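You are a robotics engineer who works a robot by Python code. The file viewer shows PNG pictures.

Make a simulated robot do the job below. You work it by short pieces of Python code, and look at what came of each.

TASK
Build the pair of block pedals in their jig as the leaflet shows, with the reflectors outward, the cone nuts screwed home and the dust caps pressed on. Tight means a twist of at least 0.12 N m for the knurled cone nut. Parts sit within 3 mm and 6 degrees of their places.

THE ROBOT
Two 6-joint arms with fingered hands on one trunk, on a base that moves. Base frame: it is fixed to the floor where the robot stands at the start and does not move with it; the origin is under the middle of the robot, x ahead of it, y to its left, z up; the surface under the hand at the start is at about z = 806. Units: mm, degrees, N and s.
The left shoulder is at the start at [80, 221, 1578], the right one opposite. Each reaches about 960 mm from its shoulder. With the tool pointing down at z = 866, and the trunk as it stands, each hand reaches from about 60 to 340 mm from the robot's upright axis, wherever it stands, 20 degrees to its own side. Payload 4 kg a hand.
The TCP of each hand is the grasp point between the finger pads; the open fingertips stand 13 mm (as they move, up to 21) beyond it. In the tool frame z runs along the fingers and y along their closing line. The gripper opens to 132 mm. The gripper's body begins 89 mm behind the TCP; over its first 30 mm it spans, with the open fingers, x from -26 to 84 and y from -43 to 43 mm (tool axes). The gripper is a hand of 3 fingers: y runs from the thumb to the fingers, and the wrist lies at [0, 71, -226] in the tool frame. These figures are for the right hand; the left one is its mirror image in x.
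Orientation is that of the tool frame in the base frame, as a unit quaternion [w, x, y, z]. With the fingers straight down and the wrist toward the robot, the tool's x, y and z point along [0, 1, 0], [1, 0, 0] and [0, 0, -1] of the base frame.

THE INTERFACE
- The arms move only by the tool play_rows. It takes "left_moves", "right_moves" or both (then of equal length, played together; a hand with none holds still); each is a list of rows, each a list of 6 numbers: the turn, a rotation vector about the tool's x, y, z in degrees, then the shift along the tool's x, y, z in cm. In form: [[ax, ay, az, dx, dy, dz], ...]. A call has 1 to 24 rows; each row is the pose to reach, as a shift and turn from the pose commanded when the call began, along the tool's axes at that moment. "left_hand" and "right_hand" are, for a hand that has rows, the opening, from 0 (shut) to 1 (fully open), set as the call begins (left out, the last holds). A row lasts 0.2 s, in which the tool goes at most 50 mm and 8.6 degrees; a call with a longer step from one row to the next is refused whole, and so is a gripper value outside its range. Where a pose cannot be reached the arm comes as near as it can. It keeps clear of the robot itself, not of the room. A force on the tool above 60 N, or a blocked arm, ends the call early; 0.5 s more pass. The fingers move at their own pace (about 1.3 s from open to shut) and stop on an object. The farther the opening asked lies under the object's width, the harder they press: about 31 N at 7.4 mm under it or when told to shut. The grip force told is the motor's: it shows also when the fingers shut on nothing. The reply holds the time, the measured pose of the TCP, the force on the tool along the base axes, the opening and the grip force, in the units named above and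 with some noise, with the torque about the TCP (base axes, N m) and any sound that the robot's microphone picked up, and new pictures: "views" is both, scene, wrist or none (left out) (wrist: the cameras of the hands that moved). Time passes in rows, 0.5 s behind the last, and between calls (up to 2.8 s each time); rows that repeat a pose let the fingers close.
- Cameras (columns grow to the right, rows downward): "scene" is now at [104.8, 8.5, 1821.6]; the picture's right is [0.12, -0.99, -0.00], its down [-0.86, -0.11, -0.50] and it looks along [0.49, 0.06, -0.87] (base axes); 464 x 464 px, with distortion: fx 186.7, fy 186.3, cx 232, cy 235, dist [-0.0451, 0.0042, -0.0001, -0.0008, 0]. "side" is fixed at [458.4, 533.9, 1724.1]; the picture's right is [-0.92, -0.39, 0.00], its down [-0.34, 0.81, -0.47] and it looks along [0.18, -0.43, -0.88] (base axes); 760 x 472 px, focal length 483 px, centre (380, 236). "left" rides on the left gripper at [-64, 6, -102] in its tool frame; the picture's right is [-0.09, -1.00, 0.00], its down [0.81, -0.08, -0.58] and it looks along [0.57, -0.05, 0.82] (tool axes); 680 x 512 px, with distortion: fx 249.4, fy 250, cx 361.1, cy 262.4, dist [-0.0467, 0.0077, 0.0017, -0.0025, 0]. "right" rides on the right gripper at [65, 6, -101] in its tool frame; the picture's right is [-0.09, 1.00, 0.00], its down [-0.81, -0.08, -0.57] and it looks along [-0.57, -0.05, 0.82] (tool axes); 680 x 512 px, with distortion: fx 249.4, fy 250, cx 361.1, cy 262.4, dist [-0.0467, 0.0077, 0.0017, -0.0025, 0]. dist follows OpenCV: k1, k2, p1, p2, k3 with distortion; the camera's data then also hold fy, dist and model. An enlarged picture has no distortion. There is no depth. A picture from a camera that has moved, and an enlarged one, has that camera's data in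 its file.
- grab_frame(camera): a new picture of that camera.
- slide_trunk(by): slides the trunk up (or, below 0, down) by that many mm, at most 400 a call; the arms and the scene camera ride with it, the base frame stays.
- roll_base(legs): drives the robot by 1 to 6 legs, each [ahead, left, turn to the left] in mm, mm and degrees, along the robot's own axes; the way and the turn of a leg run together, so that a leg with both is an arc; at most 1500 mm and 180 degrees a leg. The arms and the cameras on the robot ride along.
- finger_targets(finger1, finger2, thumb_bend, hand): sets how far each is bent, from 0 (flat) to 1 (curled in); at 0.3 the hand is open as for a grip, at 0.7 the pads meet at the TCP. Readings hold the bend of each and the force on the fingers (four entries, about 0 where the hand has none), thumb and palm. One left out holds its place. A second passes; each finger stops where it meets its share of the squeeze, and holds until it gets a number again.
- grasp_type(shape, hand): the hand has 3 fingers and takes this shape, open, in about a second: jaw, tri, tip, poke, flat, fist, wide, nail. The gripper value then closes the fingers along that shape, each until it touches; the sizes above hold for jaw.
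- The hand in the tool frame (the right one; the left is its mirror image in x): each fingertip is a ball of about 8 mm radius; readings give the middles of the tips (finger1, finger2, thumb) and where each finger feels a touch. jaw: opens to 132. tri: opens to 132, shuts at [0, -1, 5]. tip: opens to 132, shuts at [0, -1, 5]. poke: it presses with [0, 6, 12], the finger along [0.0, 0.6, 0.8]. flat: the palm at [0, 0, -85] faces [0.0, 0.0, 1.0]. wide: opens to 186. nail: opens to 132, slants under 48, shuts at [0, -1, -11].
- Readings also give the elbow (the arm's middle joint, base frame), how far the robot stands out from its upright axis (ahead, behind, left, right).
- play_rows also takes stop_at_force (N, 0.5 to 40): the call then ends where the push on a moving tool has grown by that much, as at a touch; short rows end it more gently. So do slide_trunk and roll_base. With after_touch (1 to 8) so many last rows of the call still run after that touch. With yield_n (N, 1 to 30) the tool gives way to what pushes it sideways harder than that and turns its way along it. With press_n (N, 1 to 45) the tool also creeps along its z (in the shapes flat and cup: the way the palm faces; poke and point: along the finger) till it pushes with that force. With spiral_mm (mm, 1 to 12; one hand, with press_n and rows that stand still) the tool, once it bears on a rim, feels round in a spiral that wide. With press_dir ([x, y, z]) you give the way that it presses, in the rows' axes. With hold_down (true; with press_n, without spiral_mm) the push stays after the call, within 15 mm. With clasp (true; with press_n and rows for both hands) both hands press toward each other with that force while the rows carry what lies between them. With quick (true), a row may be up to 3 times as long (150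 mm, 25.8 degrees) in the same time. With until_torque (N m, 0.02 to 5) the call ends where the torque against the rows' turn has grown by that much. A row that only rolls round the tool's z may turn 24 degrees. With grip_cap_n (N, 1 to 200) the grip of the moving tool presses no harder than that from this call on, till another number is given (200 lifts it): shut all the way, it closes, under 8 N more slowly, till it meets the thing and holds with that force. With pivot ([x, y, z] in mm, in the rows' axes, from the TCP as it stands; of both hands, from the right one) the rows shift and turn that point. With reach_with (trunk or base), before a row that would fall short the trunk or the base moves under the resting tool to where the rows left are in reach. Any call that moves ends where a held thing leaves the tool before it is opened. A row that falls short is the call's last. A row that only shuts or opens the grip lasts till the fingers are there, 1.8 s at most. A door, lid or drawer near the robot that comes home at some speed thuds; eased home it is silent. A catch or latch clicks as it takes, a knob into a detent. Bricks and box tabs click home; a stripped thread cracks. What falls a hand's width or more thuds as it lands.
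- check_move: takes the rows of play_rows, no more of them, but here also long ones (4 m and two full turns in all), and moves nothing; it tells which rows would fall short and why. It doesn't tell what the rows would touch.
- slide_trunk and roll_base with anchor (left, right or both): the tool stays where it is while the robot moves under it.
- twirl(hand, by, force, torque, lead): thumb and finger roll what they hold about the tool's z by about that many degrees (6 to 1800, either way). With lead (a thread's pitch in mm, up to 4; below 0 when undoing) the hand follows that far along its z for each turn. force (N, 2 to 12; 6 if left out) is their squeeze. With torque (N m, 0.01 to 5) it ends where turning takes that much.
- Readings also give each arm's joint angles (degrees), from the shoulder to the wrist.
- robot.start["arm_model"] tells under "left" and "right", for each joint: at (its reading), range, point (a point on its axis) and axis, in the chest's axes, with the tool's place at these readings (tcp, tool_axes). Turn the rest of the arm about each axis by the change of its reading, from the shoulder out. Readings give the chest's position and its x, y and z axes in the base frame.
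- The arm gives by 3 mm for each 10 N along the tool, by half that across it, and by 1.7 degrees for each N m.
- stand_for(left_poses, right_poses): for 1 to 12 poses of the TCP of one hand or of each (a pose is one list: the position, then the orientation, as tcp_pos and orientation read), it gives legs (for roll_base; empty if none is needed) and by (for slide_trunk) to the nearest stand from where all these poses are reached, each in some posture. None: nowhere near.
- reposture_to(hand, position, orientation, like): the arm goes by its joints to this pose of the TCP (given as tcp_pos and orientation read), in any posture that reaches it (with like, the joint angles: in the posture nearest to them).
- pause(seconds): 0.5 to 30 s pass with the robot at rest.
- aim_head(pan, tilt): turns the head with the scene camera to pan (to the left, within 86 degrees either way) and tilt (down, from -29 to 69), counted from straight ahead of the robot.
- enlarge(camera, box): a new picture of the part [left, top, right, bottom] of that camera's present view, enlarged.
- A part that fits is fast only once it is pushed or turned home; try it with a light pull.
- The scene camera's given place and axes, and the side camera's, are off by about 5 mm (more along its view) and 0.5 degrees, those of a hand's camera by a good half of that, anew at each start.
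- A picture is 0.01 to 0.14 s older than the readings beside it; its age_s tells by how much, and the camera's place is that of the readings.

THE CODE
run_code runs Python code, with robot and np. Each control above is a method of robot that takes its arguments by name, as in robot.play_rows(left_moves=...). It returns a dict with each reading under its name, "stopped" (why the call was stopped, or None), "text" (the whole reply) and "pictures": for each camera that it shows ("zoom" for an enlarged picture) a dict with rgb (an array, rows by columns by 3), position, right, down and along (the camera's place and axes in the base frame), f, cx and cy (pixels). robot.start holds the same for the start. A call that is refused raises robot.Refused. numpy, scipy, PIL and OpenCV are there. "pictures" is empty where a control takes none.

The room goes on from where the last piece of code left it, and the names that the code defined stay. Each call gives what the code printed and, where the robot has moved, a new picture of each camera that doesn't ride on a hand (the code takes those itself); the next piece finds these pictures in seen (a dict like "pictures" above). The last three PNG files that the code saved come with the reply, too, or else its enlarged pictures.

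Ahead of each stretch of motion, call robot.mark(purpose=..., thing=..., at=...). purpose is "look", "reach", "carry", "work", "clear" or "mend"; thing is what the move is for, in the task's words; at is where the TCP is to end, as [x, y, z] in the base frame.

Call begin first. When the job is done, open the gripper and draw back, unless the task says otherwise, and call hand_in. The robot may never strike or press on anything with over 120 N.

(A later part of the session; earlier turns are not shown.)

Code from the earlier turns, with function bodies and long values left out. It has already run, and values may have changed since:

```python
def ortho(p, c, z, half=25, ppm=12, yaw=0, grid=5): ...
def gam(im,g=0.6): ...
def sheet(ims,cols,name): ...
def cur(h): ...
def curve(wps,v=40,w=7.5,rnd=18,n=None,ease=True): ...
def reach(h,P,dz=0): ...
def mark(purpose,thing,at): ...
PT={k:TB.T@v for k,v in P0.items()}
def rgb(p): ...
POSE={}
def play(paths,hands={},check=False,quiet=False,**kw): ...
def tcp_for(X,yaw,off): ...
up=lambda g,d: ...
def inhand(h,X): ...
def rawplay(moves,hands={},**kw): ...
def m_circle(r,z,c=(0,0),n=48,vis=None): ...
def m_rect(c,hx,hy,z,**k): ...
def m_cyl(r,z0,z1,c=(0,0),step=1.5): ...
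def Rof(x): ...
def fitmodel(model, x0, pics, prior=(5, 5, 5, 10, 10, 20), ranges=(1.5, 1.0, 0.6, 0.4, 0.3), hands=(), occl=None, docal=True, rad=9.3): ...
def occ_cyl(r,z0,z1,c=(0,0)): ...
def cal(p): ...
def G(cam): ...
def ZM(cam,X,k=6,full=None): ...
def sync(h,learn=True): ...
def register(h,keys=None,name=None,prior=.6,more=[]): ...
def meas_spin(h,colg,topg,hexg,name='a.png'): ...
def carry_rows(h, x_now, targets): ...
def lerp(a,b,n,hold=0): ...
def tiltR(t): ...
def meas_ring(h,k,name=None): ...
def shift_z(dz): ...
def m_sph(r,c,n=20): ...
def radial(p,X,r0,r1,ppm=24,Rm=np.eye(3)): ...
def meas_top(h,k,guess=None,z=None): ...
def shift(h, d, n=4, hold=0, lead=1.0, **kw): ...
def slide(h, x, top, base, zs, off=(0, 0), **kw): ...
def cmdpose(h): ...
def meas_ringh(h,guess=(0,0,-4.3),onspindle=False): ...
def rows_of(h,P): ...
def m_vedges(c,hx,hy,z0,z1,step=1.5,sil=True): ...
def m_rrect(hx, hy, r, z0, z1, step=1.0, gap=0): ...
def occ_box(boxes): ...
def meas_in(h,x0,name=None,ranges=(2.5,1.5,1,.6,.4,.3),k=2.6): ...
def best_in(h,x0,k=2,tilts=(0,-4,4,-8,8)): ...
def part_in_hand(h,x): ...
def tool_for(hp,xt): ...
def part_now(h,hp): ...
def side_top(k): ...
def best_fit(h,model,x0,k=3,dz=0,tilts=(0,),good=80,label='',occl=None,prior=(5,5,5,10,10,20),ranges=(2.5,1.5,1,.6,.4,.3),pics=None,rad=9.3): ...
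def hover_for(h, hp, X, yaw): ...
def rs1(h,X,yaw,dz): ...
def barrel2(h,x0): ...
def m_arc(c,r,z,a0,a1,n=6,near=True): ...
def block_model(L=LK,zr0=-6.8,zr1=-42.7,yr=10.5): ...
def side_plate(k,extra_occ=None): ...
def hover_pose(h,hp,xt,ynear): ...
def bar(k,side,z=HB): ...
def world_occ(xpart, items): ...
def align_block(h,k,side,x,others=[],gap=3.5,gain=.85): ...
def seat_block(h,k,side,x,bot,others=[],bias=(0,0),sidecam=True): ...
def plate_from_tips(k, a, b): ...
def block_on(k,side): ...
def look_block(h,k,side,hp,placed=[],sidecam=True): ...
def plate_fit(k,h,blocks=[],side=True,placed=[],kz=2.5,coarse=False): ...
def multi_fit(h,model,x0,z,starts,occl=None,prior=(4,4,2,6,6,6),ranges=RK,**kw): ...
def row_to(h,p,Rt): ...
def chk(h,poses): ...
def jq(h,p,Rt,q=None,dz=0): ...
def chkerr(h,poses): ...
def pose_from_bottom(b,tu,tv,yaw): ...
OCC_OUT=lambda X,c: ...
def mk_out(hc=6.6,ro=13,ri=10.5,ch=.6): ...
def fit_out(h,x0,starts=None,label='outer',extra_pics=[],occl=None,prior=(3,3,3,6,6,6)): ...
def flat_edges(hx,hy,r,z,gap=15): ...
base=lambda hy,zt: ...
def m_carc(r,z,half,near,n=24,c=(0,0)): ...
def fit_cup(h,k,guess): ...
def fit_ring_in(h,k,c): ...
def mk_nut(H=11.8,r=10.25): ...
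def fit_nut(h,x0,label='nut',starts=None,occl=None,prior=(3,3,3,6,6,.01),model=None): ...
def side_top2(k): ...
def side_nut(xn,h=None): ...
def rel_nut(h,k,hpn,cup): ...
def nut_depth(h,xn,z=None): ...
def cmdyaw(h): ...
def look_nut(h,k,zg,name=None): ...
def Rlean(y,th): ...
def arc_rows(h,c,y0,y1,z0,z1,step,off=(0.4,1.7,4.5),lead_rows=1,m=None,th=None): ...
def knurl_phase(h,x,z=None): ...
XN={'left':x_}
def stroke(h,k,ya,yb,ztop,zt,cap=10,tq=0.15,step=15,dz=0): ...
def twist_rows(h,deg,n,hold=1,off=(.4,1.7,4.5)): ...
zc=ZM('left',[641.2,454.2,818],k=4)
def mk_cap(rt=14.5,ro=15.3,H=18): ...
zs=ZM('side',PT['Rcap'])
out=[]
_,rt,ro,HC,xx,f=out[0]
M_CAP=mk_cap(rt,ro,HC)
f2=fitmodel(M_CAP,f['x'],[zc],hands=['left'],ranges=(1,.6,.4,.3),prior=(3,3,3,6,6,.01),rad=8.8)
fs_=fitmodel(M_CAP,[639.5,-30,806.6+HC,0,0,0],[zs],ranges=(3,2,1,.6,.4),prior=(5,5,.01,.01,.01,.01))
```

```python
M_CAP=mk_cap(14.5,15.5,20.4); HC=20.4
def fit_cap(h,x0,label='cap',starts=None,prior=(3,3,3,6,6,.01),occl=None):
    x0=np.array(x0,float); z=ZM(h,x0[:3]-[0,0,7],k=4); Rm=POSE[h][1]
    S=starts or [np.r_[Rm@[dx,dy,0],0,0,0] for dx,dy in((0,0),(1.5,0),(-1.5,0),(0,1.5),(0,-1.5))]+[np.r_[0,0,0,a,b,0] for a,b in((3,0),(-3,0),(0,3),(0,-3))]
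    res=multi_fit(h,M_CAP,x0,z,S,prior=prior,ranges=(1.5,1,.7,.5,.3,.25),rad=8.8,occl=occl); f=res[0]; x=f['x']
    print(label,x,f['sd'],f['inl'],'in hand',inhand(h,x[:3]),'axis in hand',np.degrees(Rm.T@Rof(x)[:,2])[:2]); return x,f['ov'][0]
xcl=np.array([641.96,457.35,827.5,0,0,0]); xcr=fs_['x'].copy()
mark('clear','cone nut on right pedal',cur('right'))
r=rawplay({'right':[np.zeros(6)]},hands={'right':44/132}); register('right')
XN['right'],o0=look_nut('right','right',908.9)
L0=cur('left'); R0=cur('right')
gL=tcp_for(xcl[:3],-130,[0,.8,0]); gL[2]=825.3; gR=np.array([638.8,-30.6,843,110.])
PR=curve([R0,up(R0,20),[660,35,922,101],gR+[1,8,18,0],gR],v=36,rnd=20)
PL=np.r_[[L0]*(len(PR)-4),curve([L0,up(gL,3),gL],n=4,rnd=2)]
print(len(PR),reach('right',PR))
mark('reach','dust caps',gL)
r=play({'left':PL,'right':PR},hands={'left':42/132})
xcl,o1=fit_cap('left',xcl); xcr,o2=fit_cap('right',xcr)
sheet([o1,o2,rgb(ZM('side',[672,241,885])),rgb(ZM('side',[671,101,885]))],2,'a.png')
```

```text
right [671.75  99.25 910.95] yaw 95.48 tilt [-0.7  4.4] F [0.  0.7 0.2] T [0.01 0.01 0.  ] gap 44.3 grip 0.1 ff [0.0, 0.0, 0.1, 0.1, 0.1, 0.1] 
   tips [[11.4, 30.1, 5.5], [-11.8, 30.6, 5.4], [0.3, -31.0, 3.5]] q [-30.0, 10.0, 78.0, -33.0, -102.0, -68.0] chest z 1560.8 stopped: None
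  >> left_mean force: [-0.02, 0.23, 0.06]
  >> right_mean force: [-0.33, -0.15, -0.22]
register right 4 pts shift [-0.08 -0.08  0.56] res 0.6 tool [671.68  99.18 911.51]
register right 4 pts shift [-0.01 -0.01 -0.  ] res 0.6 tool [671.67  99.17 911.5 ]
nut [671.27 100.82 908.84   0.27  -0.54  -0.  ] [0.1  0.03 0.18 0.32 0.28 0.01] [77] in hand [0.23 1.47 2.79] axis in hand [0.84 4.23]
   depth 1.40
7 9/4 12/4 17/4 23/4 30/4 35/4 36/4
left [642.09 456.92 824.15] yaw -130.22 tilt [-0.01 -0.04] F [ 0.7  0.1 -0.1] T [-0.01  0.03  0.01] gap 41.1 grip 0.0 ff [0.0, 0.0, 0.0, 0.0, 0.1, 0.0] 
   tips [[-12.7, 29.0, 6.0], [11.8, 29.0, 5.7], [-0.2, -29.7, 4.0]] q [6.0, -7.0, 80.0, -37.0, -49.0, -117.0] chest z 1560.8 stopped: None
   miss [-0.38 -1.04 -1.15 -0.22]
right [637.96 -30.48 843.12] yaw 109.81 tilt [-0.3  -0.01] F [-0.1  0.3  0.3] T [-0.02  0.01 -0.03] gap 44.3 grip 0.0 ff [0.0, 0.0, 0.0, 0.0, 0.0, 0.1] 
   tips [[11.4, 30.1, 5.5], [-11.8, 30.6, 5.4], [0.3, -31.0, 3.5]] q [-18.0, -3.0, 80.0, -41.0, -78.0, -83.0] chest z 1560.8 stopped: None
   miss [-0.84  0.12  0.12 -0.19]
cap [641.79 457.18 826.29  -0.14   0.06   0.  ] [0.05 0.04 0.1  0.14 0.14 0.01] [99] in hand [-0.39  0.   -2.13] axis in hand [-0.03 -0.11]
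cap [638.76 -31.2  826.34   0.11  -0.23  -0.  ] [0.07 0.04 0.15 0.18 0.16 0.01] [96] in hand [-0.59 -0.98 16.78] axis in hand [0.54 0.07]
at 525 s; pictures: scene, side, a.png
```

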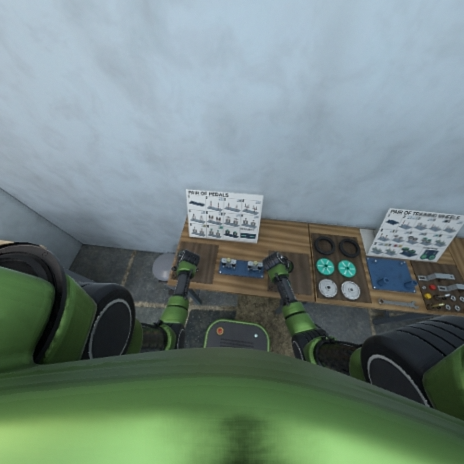

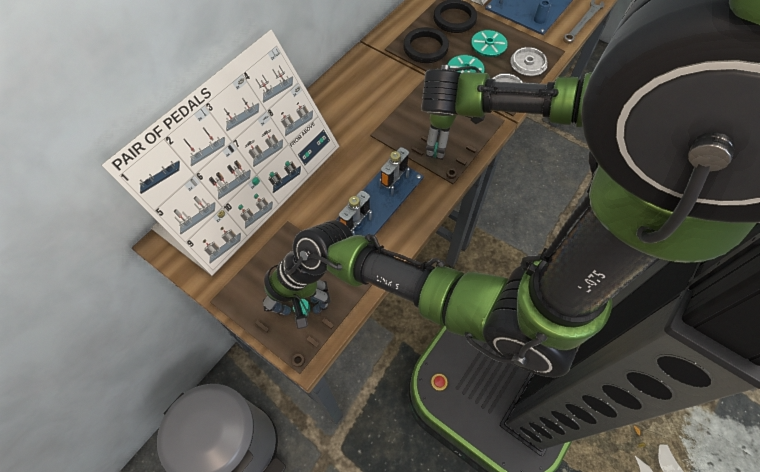

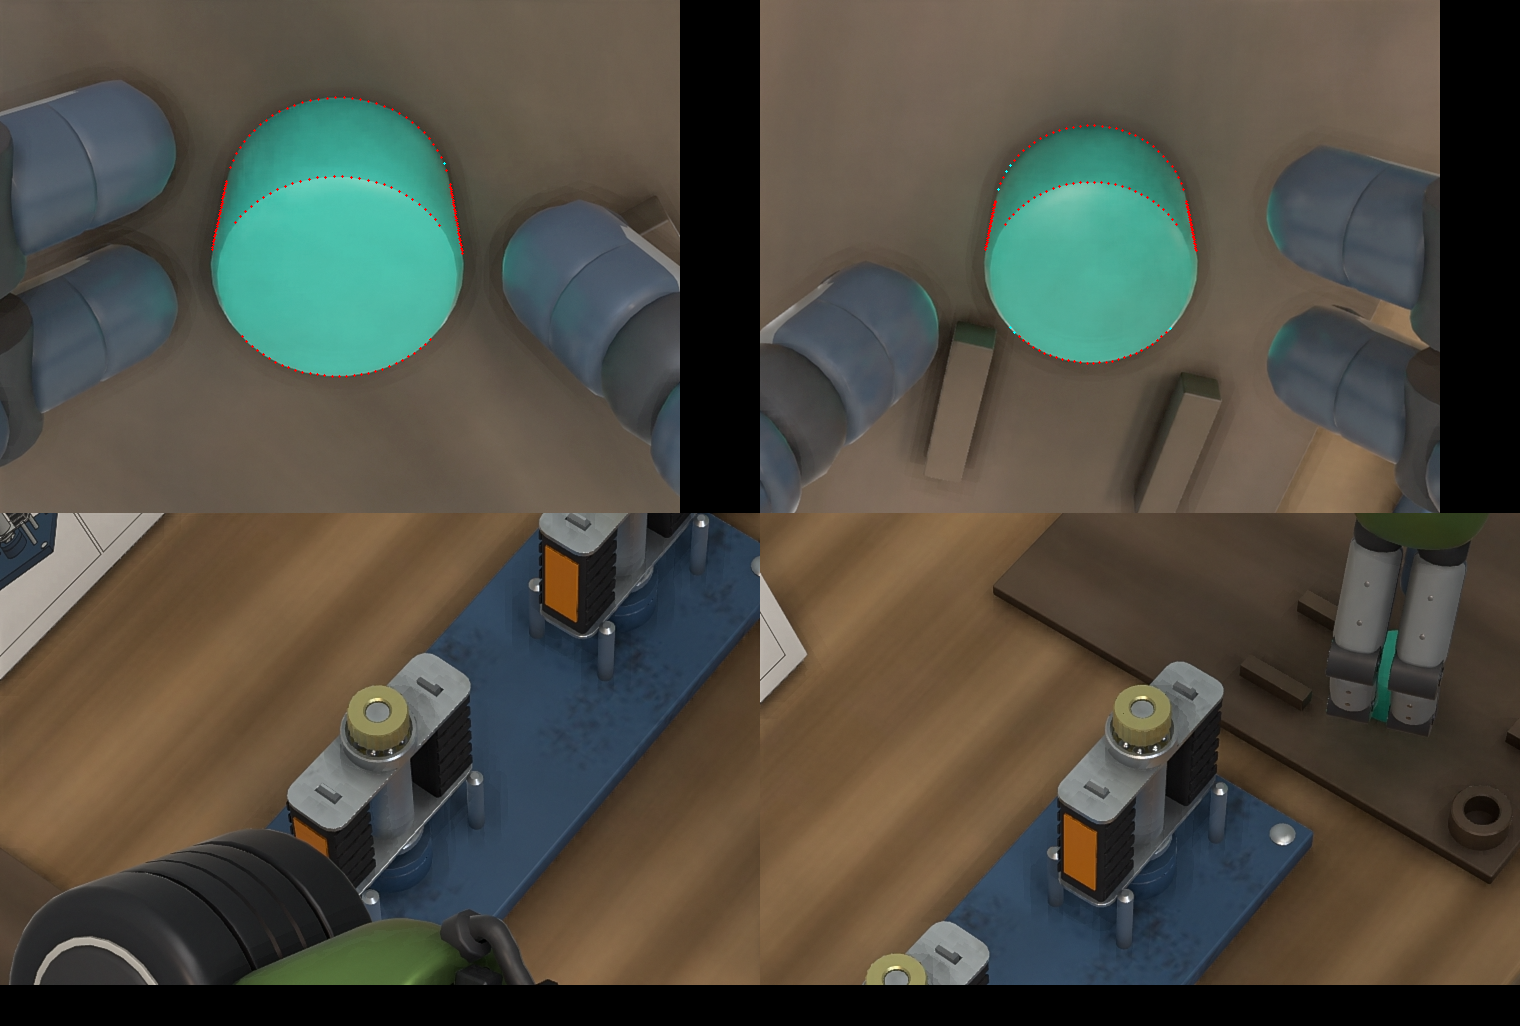

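```python
CUP={}; ims=[]
Mc=[m_carc(11.35,7,50,True),m_carc(12.55,7,70,True),m_cyl(13,2,6.4,step=.6)]+flat_edges(12,38,5,0)+[m_circle(9.85,18.3,n=64),m_circle(4.85,18.3,n=30)]
for kk,g in(('left',[672.2,240.6,890.6,0,0,178]),('right',[671.3,100.9,890.6,0,0,178])):
    zs=ZM('side',g[:3]); oc=lambda X,c:occ_cyl(10.2,8,18)(X,c)|occ_cyl(12.9,0,6.9)(X,c)
    f=fitmodel(Mc,g,[zs],ranges=(2,1.2,.8,.5,.4),prior=(3,3,.05,1,1,4),occl=oc); CUP[kk]=f['x']; print(kk,f['x'],f['sd'],f['inl']); ims.append(f['ov'][0])
h='left'; k='left'
r=rawplay({h:[np.zeros(6)]*2},hands={h:0},grip_cap_n=14)
xcl,o1=fit_cap(h,xcl); sheet(ims+[o1],2,'a.png')
```

```text
left [672.22 240.5  890.6   -0.11  -0.44 178.08] [0.06 0.07 0.05 0.21 0.25 0.18] [58]
right [670.96 100.67 890.6   -0.14   0.24 179.57] [0.07 0.08 0.05 0.2  0.26 0.2 ] [60]
left [642.08 456.97 823.96] yaw -130.23 tilt [-0.01 -0.04] F [-0.1 -0.2  0. ] T [-0.02  0.01 -0.01] gap 23.8 grip 10.0 ff [4.6, 4.5, 0.0, 0.0, 8.9, 0.1] 
   tips [[-12.2, 19.2, 5.9], [12.2, 17.6, 6.0], [0.5, -19.8, 2.8]] q [6.0, -7.0, 80.0, -37.0, -49.0, -117.0] chest z 1560.8 stopped: None
  >> left_mean force: [-0.05, -0.17, -0.03]
  >> left_touch: [[-8.4, 14.3, 5.3], [8.0, 13.8, 5.2], [-0.6, -14.2, 3.7]]
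  >> right_mean force: [-0.04, 0.09, 0.13]
cap [640.91 456.38 827.05   1.1   -0.98  -0.  ] [0.06 0.05 0.12 0.16 0.17 0.01] [97] in hand [-0.52  1.21 -3.09] axis in hand [-0.02  1.51]
at 526 s; pictures: scene, side, a.png
```

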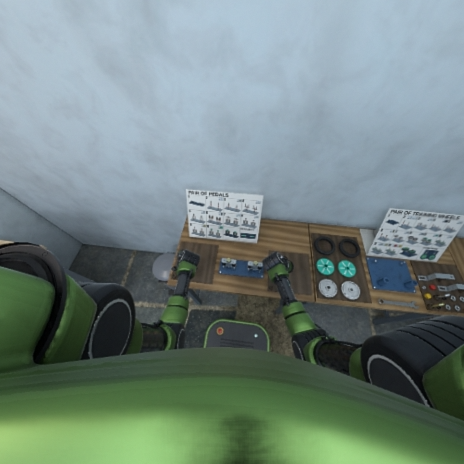

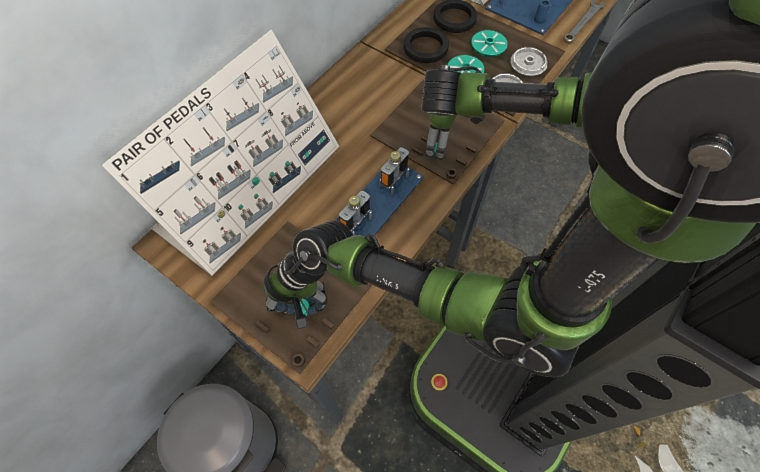

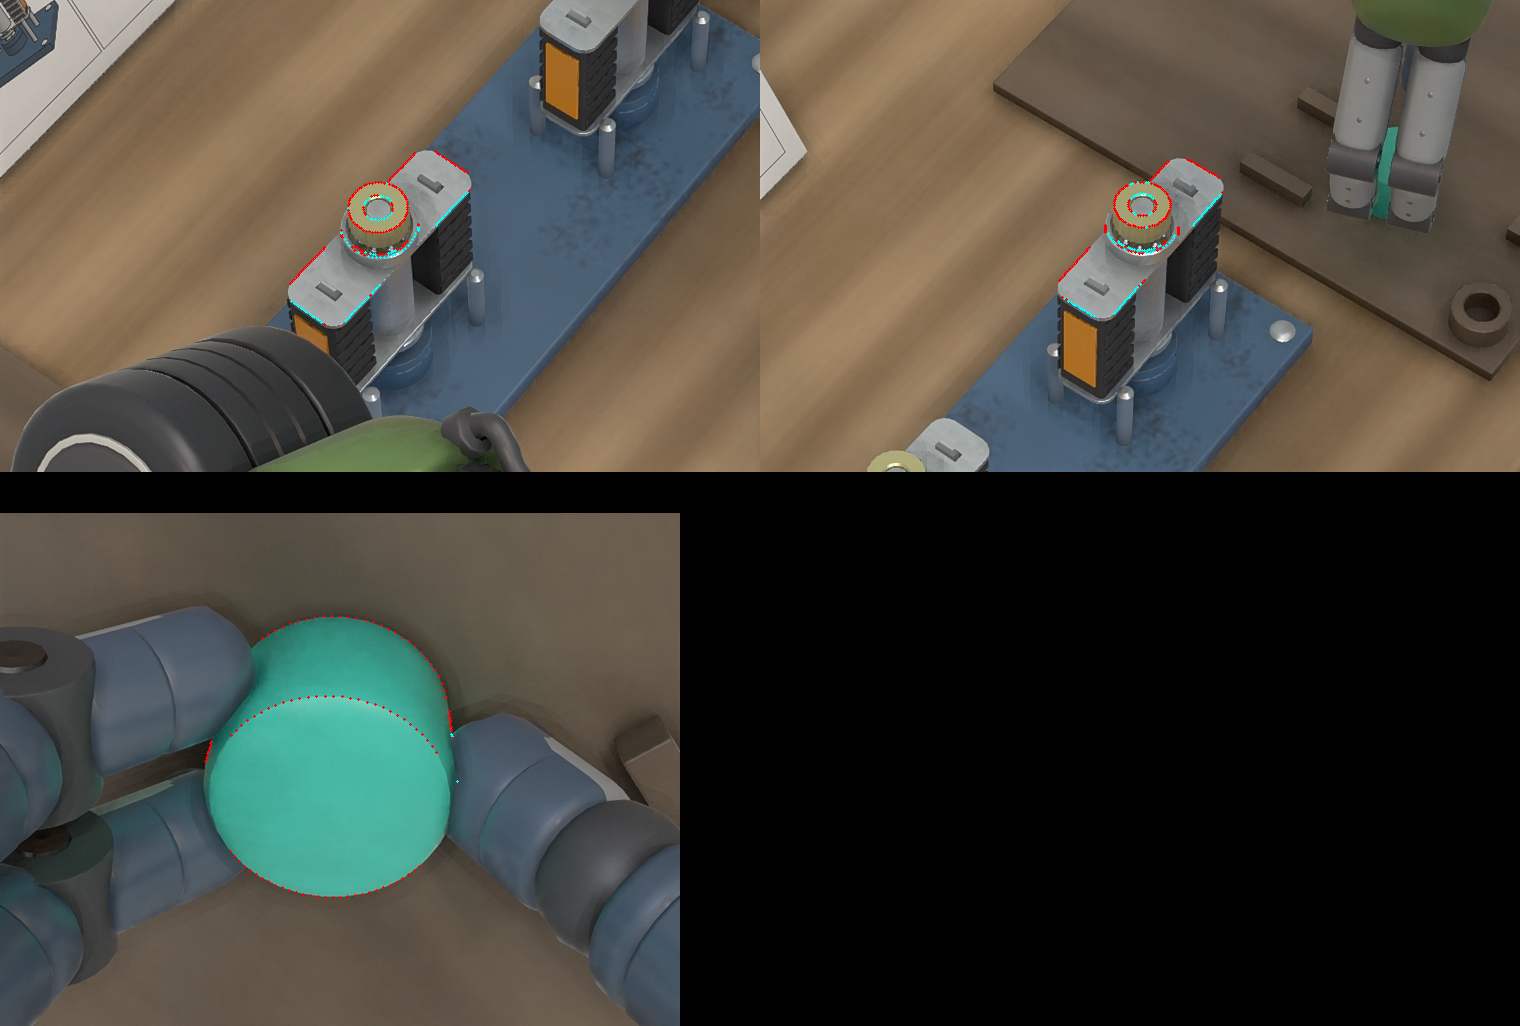

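```python
hpc=part_in_hand(h,xcl); L0=cur('left'); R0=cur('right'); c=CUP['left']
g,tl=hover_for(h,hpc,[c[0],c[1],936],-172); print(g,tl)
PL=np.r_[[up(L0,6)],curve([up(L0,6),L0+[0,0,45,-3],[664,320,935,-152],g+[0,12,3,3],g],v=40,rnd=25)]
gR=tcp_for(xcr[:3],110,[0,.8,0]); gR[2]=824.6
PR=np.r_[[R0]*(len(PL)-4),curve([R0,up(gR,6),gR],n=4,rnd=3)]
mark('carry','dust cap onto left pedal',[672.2,240.5,910])
TILT={h:tl}; r=play({'left':PL,'right':PR}); TILT={}
register(h); xcl,o1=fit_cap(h,np.r_[part_now(h,hpc)[:5],0]); b=xcl[:3]+Rof(xcl)@[0,0,-HC]; print('bottom',b,'cmd-pose',cmdpose(h)[0]-POSE[h][0])
def side_cap(x,h=None):
    zs=ZM('side',x[:3]-[0,0,15]); f=fitmodel(M_CAP,x,[zs],hands=[h] if h else [],ranges=(1.5,1,.6,.4),prior=(3,3,.05,.5,.5,.01),rad=8.5); print('side cap',f['x'],f['inl']); return f['ov'][0]
sheet([o1,side_cap(xcl,h)],2,'a.png')
```

```text
[ 673.41  240.15  932.88 -172.  ] (np.float64(-1.5025953619004533), np.float64(-0.18888329395047174))
left [671.96 238.86 933.55] yaw -171.90 tilt [-1.65 -0.17] F [ 0.5 -0.6  0. ] T [-0.01 -0.01  0.  ] gap 24.1 grip 13.9 ff [6.4, 6.4, 0.0, 0.0, 12.2, 0.0] 
   tips [[-12.2, 19.2, 5.9], [12.2, 17.6, 6.0], [0.5, -19.8, 2.8]] q [-24.0, -5.0, 97.0, -23.0, -61.0, -142.0] chest z 1560.8 stopped: None
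   miss [-1.45 -1.28  0.67  0.1 ]
right [638.08 -32.11 823.35] yaw 109.84 tilt [-0.25 -0.03] F [ 0.3  0.4 -0.4] T [ 0.03 -0.01 -0.03] gap 44.3 grip 0.0 ff [0.0, 0.0, 0.1, 0.0, 0.0, 0.0] 
   tips [[11.4, 30.1, 5.5], [-11.8, 30.6, 5.4], [0.3, -31.0, 3.5]] q [-18.0, -2.0, 75.0, -42.0, -76.0, -81.0] chest z 1560.8 stopped: None
   miss [-0.95 -0.16 -1.25 -0.16]
  >> left_touch: [[-7.8, 13.5, 5.3], [8.2, 12.9, 4.7], [-1.3, -13.6, 2.9]]
register left 6 pts shift [-0.92  0.21 -0.71] res 14.7 tool [671.03 239.07 932.84]
cap [669.81 239.34 936.06  -0.61  -0.57   0.  ] [0.04 0.07 0.13 0.14 0.2  0.01] [89] in hand [-0.44  1.27 -3.19] axis in hand [-0.75  2.14]
bottom [670.02 239.12 915.67] cmd-pose [2.63 1.1  0.24]
side cap [669.48 239.02 936.07  -0.72  -0.49   0.  ] [94]
at 529 s; pictures: scene, side, a.png
```

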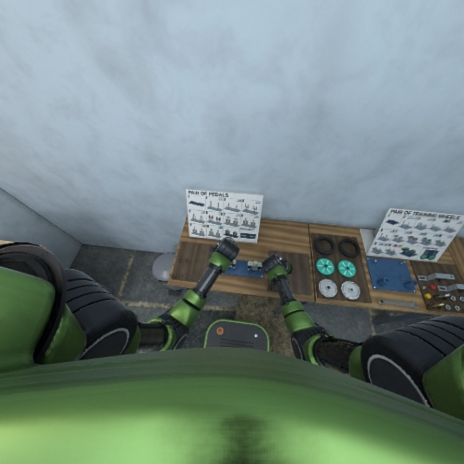

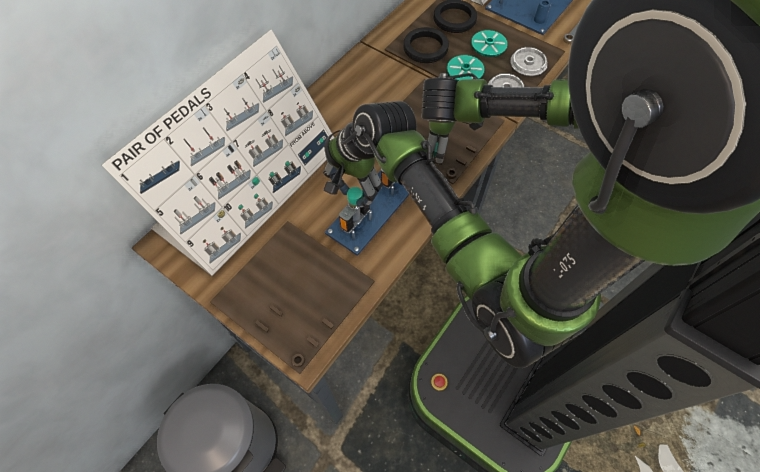

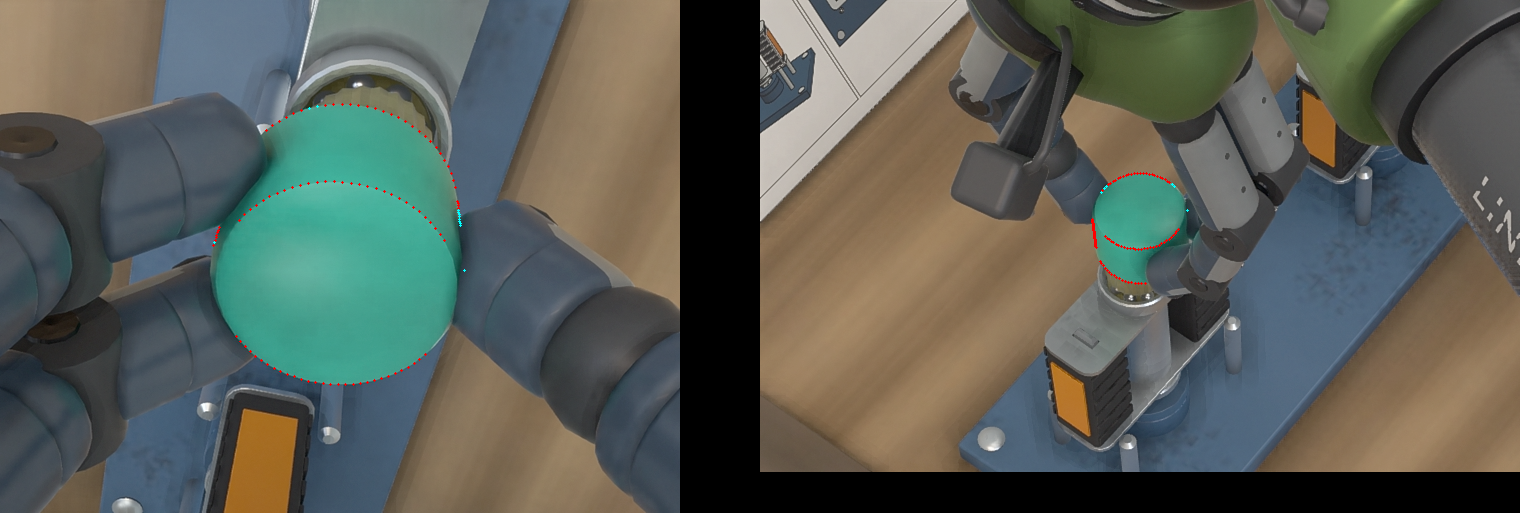

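```python
hpc=part_in_hand(h,xcl); x0=xcl.copy()
T=[np.r_[x0[:2]+np.array([1.0,.9])*a,z,x0[3:5]*(1-b_),0] for a,z,b_ in((.6,934.5,.3),(1,932,.7),(1,928.5,1),(1,924.5,1),(1,921.8,1),(1,920.5,1),(1,920.5,1))]
r=rawplay({h:carry_rows(h,x0,T)},stop_at_force=3)
def look_cap(h,k,hpc):
    register(h); x,o1=fit_cap(h,np.r_[part_now(h,hpc)[:5],0]); b=x[:3]+Rof(x)@[0,0,-HC]; print('bottom',b,'cmd-pose',cmdpose(h)[0]-POSE[h][0])
    c=CUP[k]; z=ZM(h,np.r_[c[:2]+(POSE[h][1]@[-20 if h=='left' else 20,0,0])[:2],890.6],k=4)
    oc=occ_cyl(15.6,b[2]-890.6,b[2]-890.6+HC)
    f=fitmodel([m_carc(13,0.1,60,True),m_carc(12.55,7,60,True)]+flat_edges(12,38,5,0)+m_rect((0,27),4.5,1.9,0,step=.6,trim=.4)+m_rect((0,-27),4.5,1.9,0,step=.6,trim=.4),c,[z],hands=[h],ranges=(1.5,1,.6,.4,.3),prior=(3,3,.05,1,1,3),occl=oc); print('plate',f['x'],f['inl'])
    sheet([o1,f['ov'][0],side_cap(x,h)],2,'a.png'); return x
xcl=look_cap(h,k,hpc)
```

```text
left [674.03 240.35 917.46] yaw -171.84 tilt [-2.27  0.16] F [ 0.9  0.4 -0.1] T [0.01 0.   0.  ] gap 24.1 grip 13.8 ff [6.3, 6.6, 0.0, 0.1, 12.3, 0.1] 
   tips [[-12.2, 19.2, 5.9], [12.2, 17.6, 6.0], [0.5, -19.8, 2.8]] q [-24.0, -4.0, 94.0, -23.0, -59.0, -142.0] chest z 1560.8 stopped: None
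  >> left_touch: [[-7.8, 14.3, 5.6], [8.0, 13.0, 5.0], [-1.4, -14.0, 2.4]]
register left 7 pts shift [-0.52  0.05  0.09] res 32.2 tool [673.5  240.4  917.55]
cap [672.32 240.58 920.7   -0.38  -0.07   0.  ] [0.04 0.07 0.13 0.13 0.2  0.01] [91] in hand [-0.37  1.27 -3.09] axis in hand [-0.87  2.24]
bottom [672.34 240.45 900.3 ] cmd-pose [1.27 1.01 0.14]
plate [672.06 240.87 890.6   -0.57  -0.56 178.21] [61]
side cap [672.18 240.21 920.7   -0.47  -0.02   0.  ] [92]
at 531 s; pictures: scene, side, a.png
```

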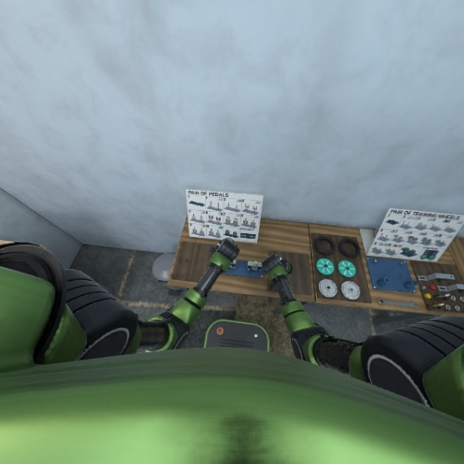

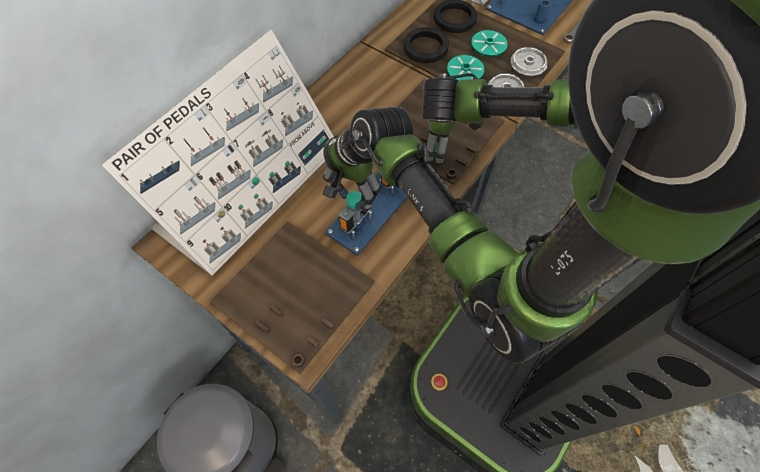

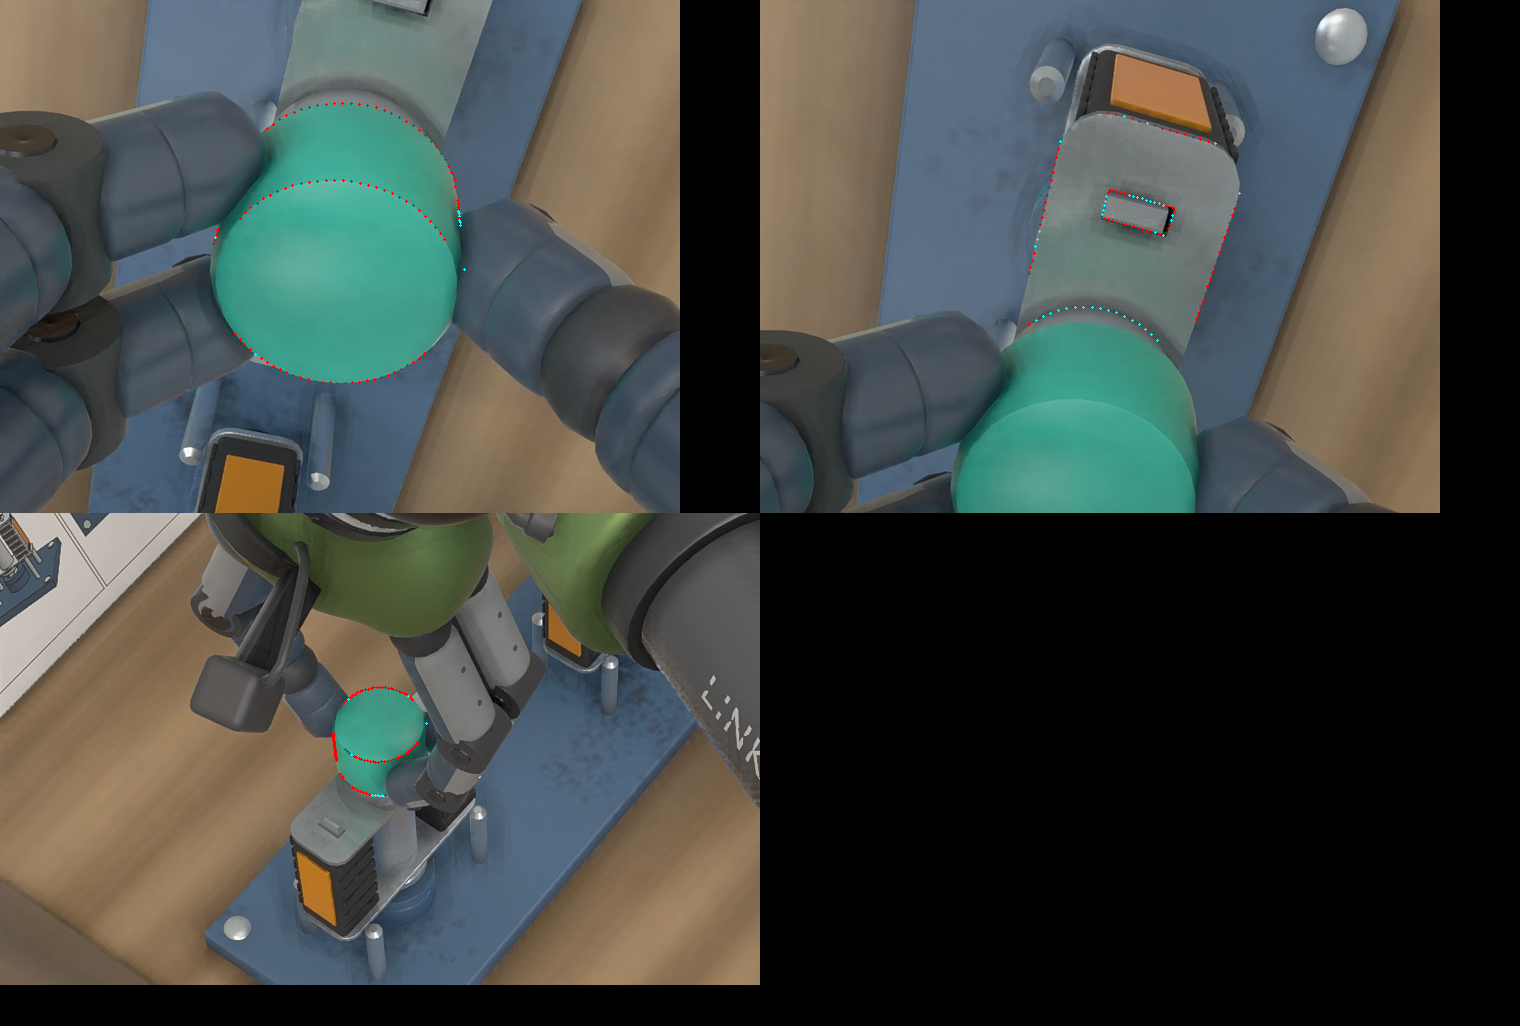

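```python
hpc=part_in_hand(h,xcl); Rm=POSE[h][1]
rows=[np.r_[0,0,0,Rm.T@np.array([-.1,.1,-z])/10] for z in(1,2.2,3.4,4.6,5.8,7,8.2,9.4,10.6,11.8)]
r=rawplay({h:rows},stop_at_force=3)
xcl=look_cap(h,k,hpc)
```

```text
left [674.87 241.69 914.94] yaw -171.92 tilt [-2.27  0.29] F [ 0.1 -0.2  0.7] T [ 0.   -0.01 -0.01] gap 24.2 grip 14.1 ff [7.8, 6.4, 0.1, 0.0, 13.3, 0.0] 
   tips [[-12.4, 17.8, 5.2], [11.9, 16.3, 3.7], [0.5, -19.8, 2.8]] q [-24.0, -4.0, 93.0, -23.0, -58.0, -141.0] chest z 1560.7 stopped: stopped in row 6 (left hand): the force on the tool changed by as much as was asked; the commanded pose now lies on the row's line, as far along as the tool got
  >> left_touch: [[-7.9, 13.3, 5.5], [7.5, 12.9, 4.2], [-0.3, -14.3, 2.6]]
  >> stopped in row 6 (left hand): the force on the tool changed by as much as was asked; the commanded pose now lies on the row's line, as far along as the tool got
register left 5 pts shift [-1.27 -0.97 -0.83] res 0.9 tool [673.6  240.72 914.11]
cap [673.16 240.84 917.43   0.55   1.91  -0.  ] [0.03 0.07 0.13 0.13 0.2  0.01] [93] in hand [-0.21  0.55 -3.29] axis in hand [0.21 0.4 ]
bottom [672.48 241.03 897.04] cmd-pose [ 0.6   0.48 -0.72]
plate [671.72 240.89 890.6    0.11  -0.66 178.2 ] [61]
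side cap [672.9  240.75 917.43   0.49   1.93  -0.  ] [97]
at 532 s; pictures: scene, side, a.png
```

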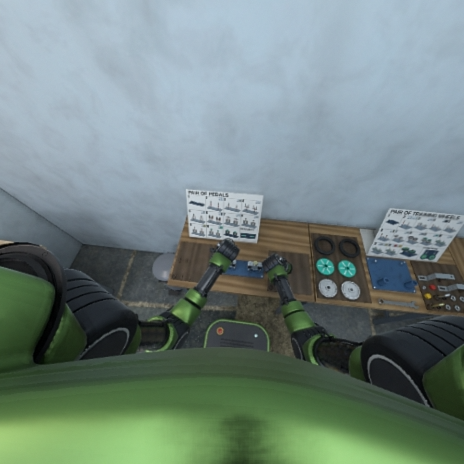

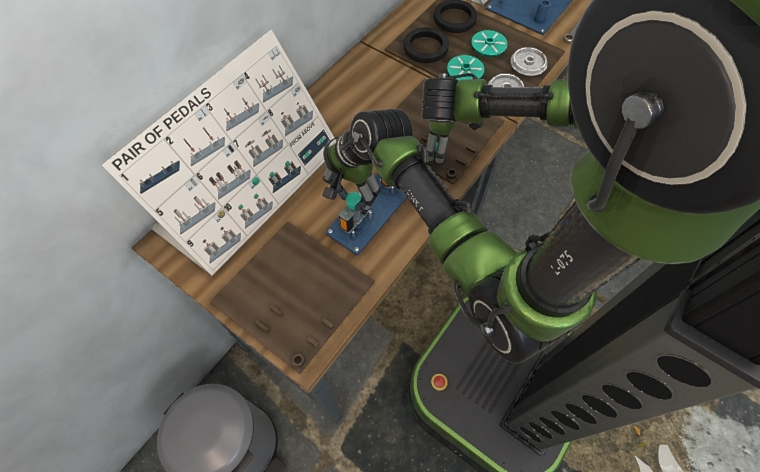

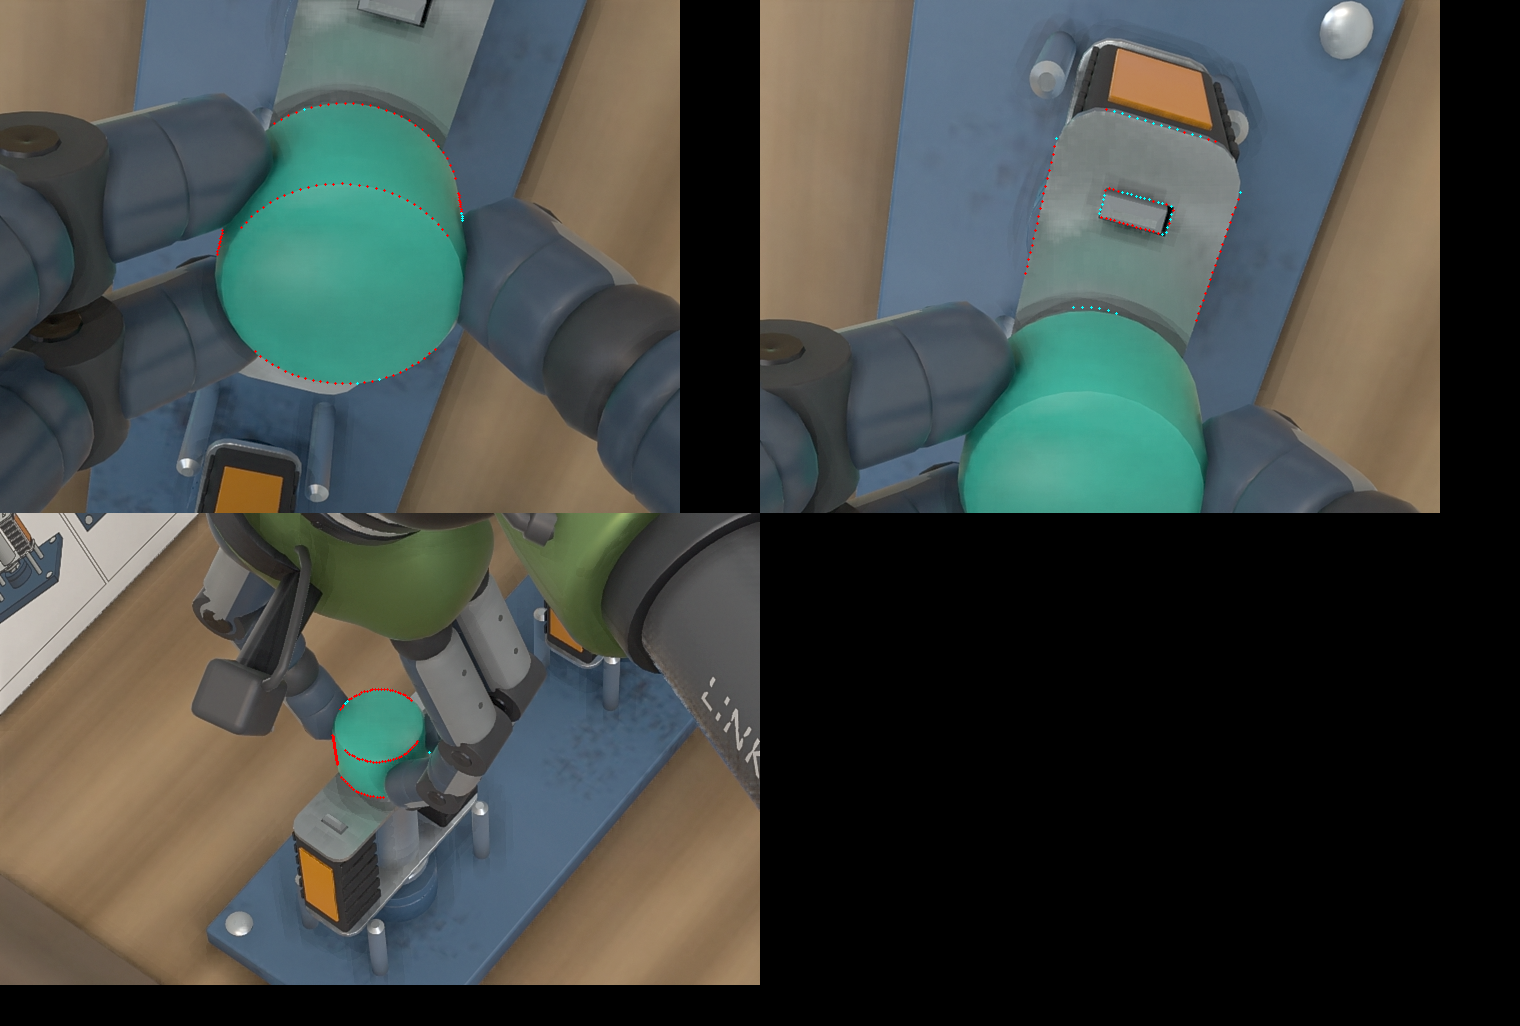

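```python
hpc=part_in_hand(h,xcl); Rm=POSE[h][1]
rows=[np.r_[0,0,0,Rm.T@np.array(q)/10] for q in((-.6,-.1,0),(-1.1,-.2,-.1),(-1.1,-.2,-.6),(-1.0,-.2,-1.5),(-.9,-.2,-2.7),(-.8,-.2,-4),(-.8,-.2,-5.3),(-.8,-.2,-6.6),(-.8,-.2,-8),(-.8,-.2,-9.4))]
r=rawplay({h:rows},stop_at_force=6)
xcl=look_cap(h,k,hpc)
```

```text
left [674.09 239.6  906.63] yaw -171.84 tilt [-2.41  0.19] F [-1.6 -0.4  1.6] T [-0.03  0.11  0.03] gap 20.1 grip 13.5 ff [8.0, 6.6, 0.0, 0.0, 9.8, 0.1] 
   tips [[-12.3, 15.8, 5.2], [11.8, 15.3, 4.0], [0.4, -15.1, 1.9]] q [-24.0, -4.0, 92.0, -23.0, -57.0, -141.0] chest z 1560.7 stopped: stopped in row 10 (left hand): the force on the tool changed by as much as was asked; the commanded pose now lies on the row's line, as far along as the tool got
  >> left_touch: [[-9.0, 13.7, 9.0], [7.2, 13.1, 10.3], [-0.4, -11.3, 1.6]]
  >> heard: snap
  >> stopped in row 10 (left hand): the force on the tool changed by as much as was asked; the commanded pose now lies on the row's line, as far along as the tool got
register left 5 pts shift [-0.42 -0.13 -0.02] res 1.3 tool [673.67 239.47 906.61]
cap [670.82 240.15 911.15   0.57  -4.31  -0.  ] [0.05 0.09 0.16 0.13 0.22 0.01] [96] in hand [-1.13  2.91 -4.41] axis in hand [-0.57  6.69]
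bottom [672.36 240.36 890.81] cmd-pose [ 0.27  0.9  -0.1 ]
plate [672.41 240.19 890.61   1.08  -1.27 179.2 ] [66]
side cap [671.05 240.04 911.15   0.42  -4.21   0.  ] [87]
at 535 s; pictures: scene, side, a.png
```

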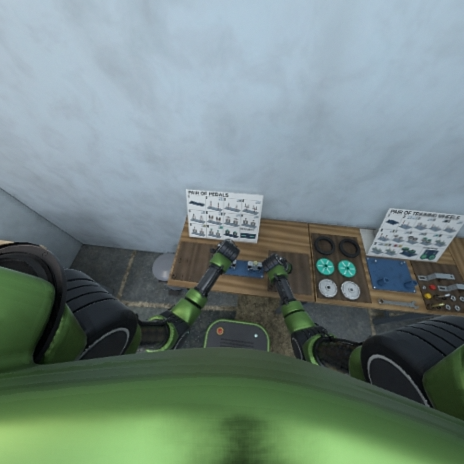

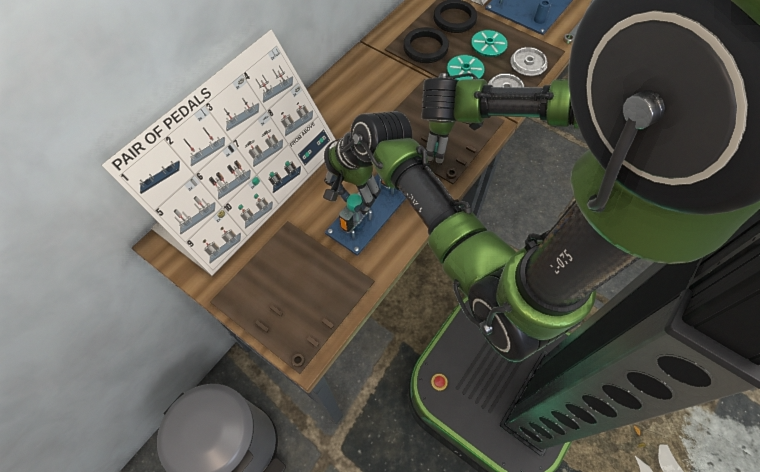

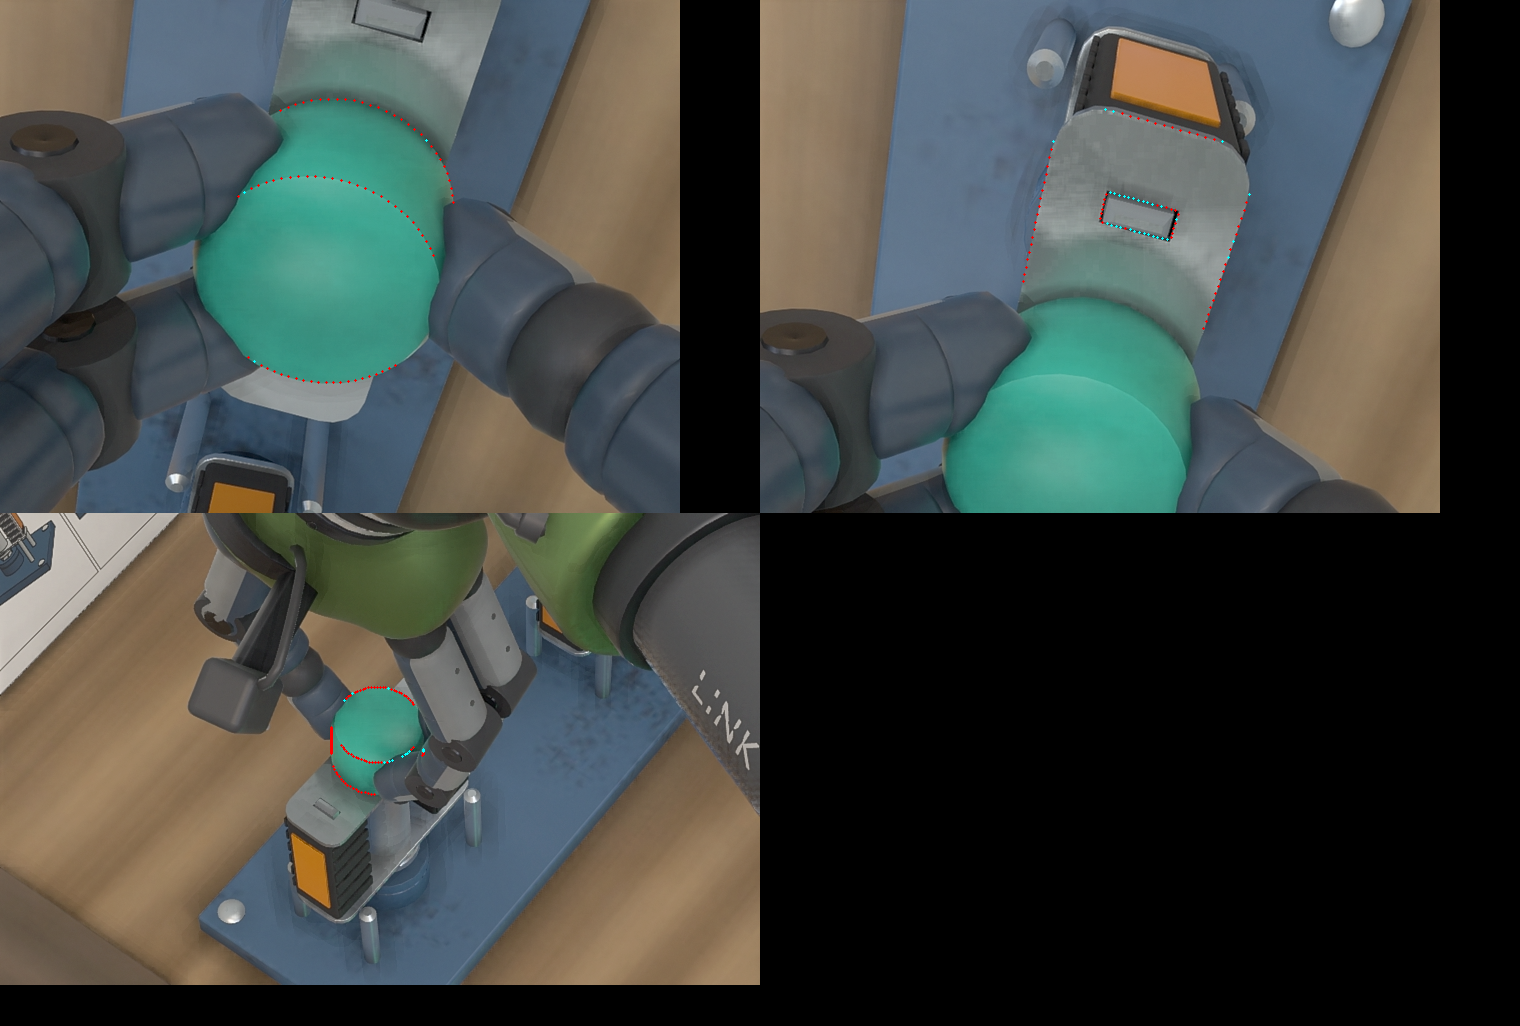

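```python
import inspect
print(cur('left'),cur('right'),xcl,xcr,CUP)
```

```text
[ 673.67  239.47  906.61 -171.84] [638.08 -32.11 823.35 109.84] [670.82 240.15 911.15   0.57  -4.31  -0.  ] [638.76 -31.2  826.34   0.11  -0.23  -0.  ] {'left': array([672.22, 240.5 , 890.6 ,  -0.11,  -0.44, 178.08]), 'right': array([670.96, 100.67, 890.6 ,  -0.14,   0.24, 179.57])}
at 535 s; pictures: none, as the robot has not moved
```

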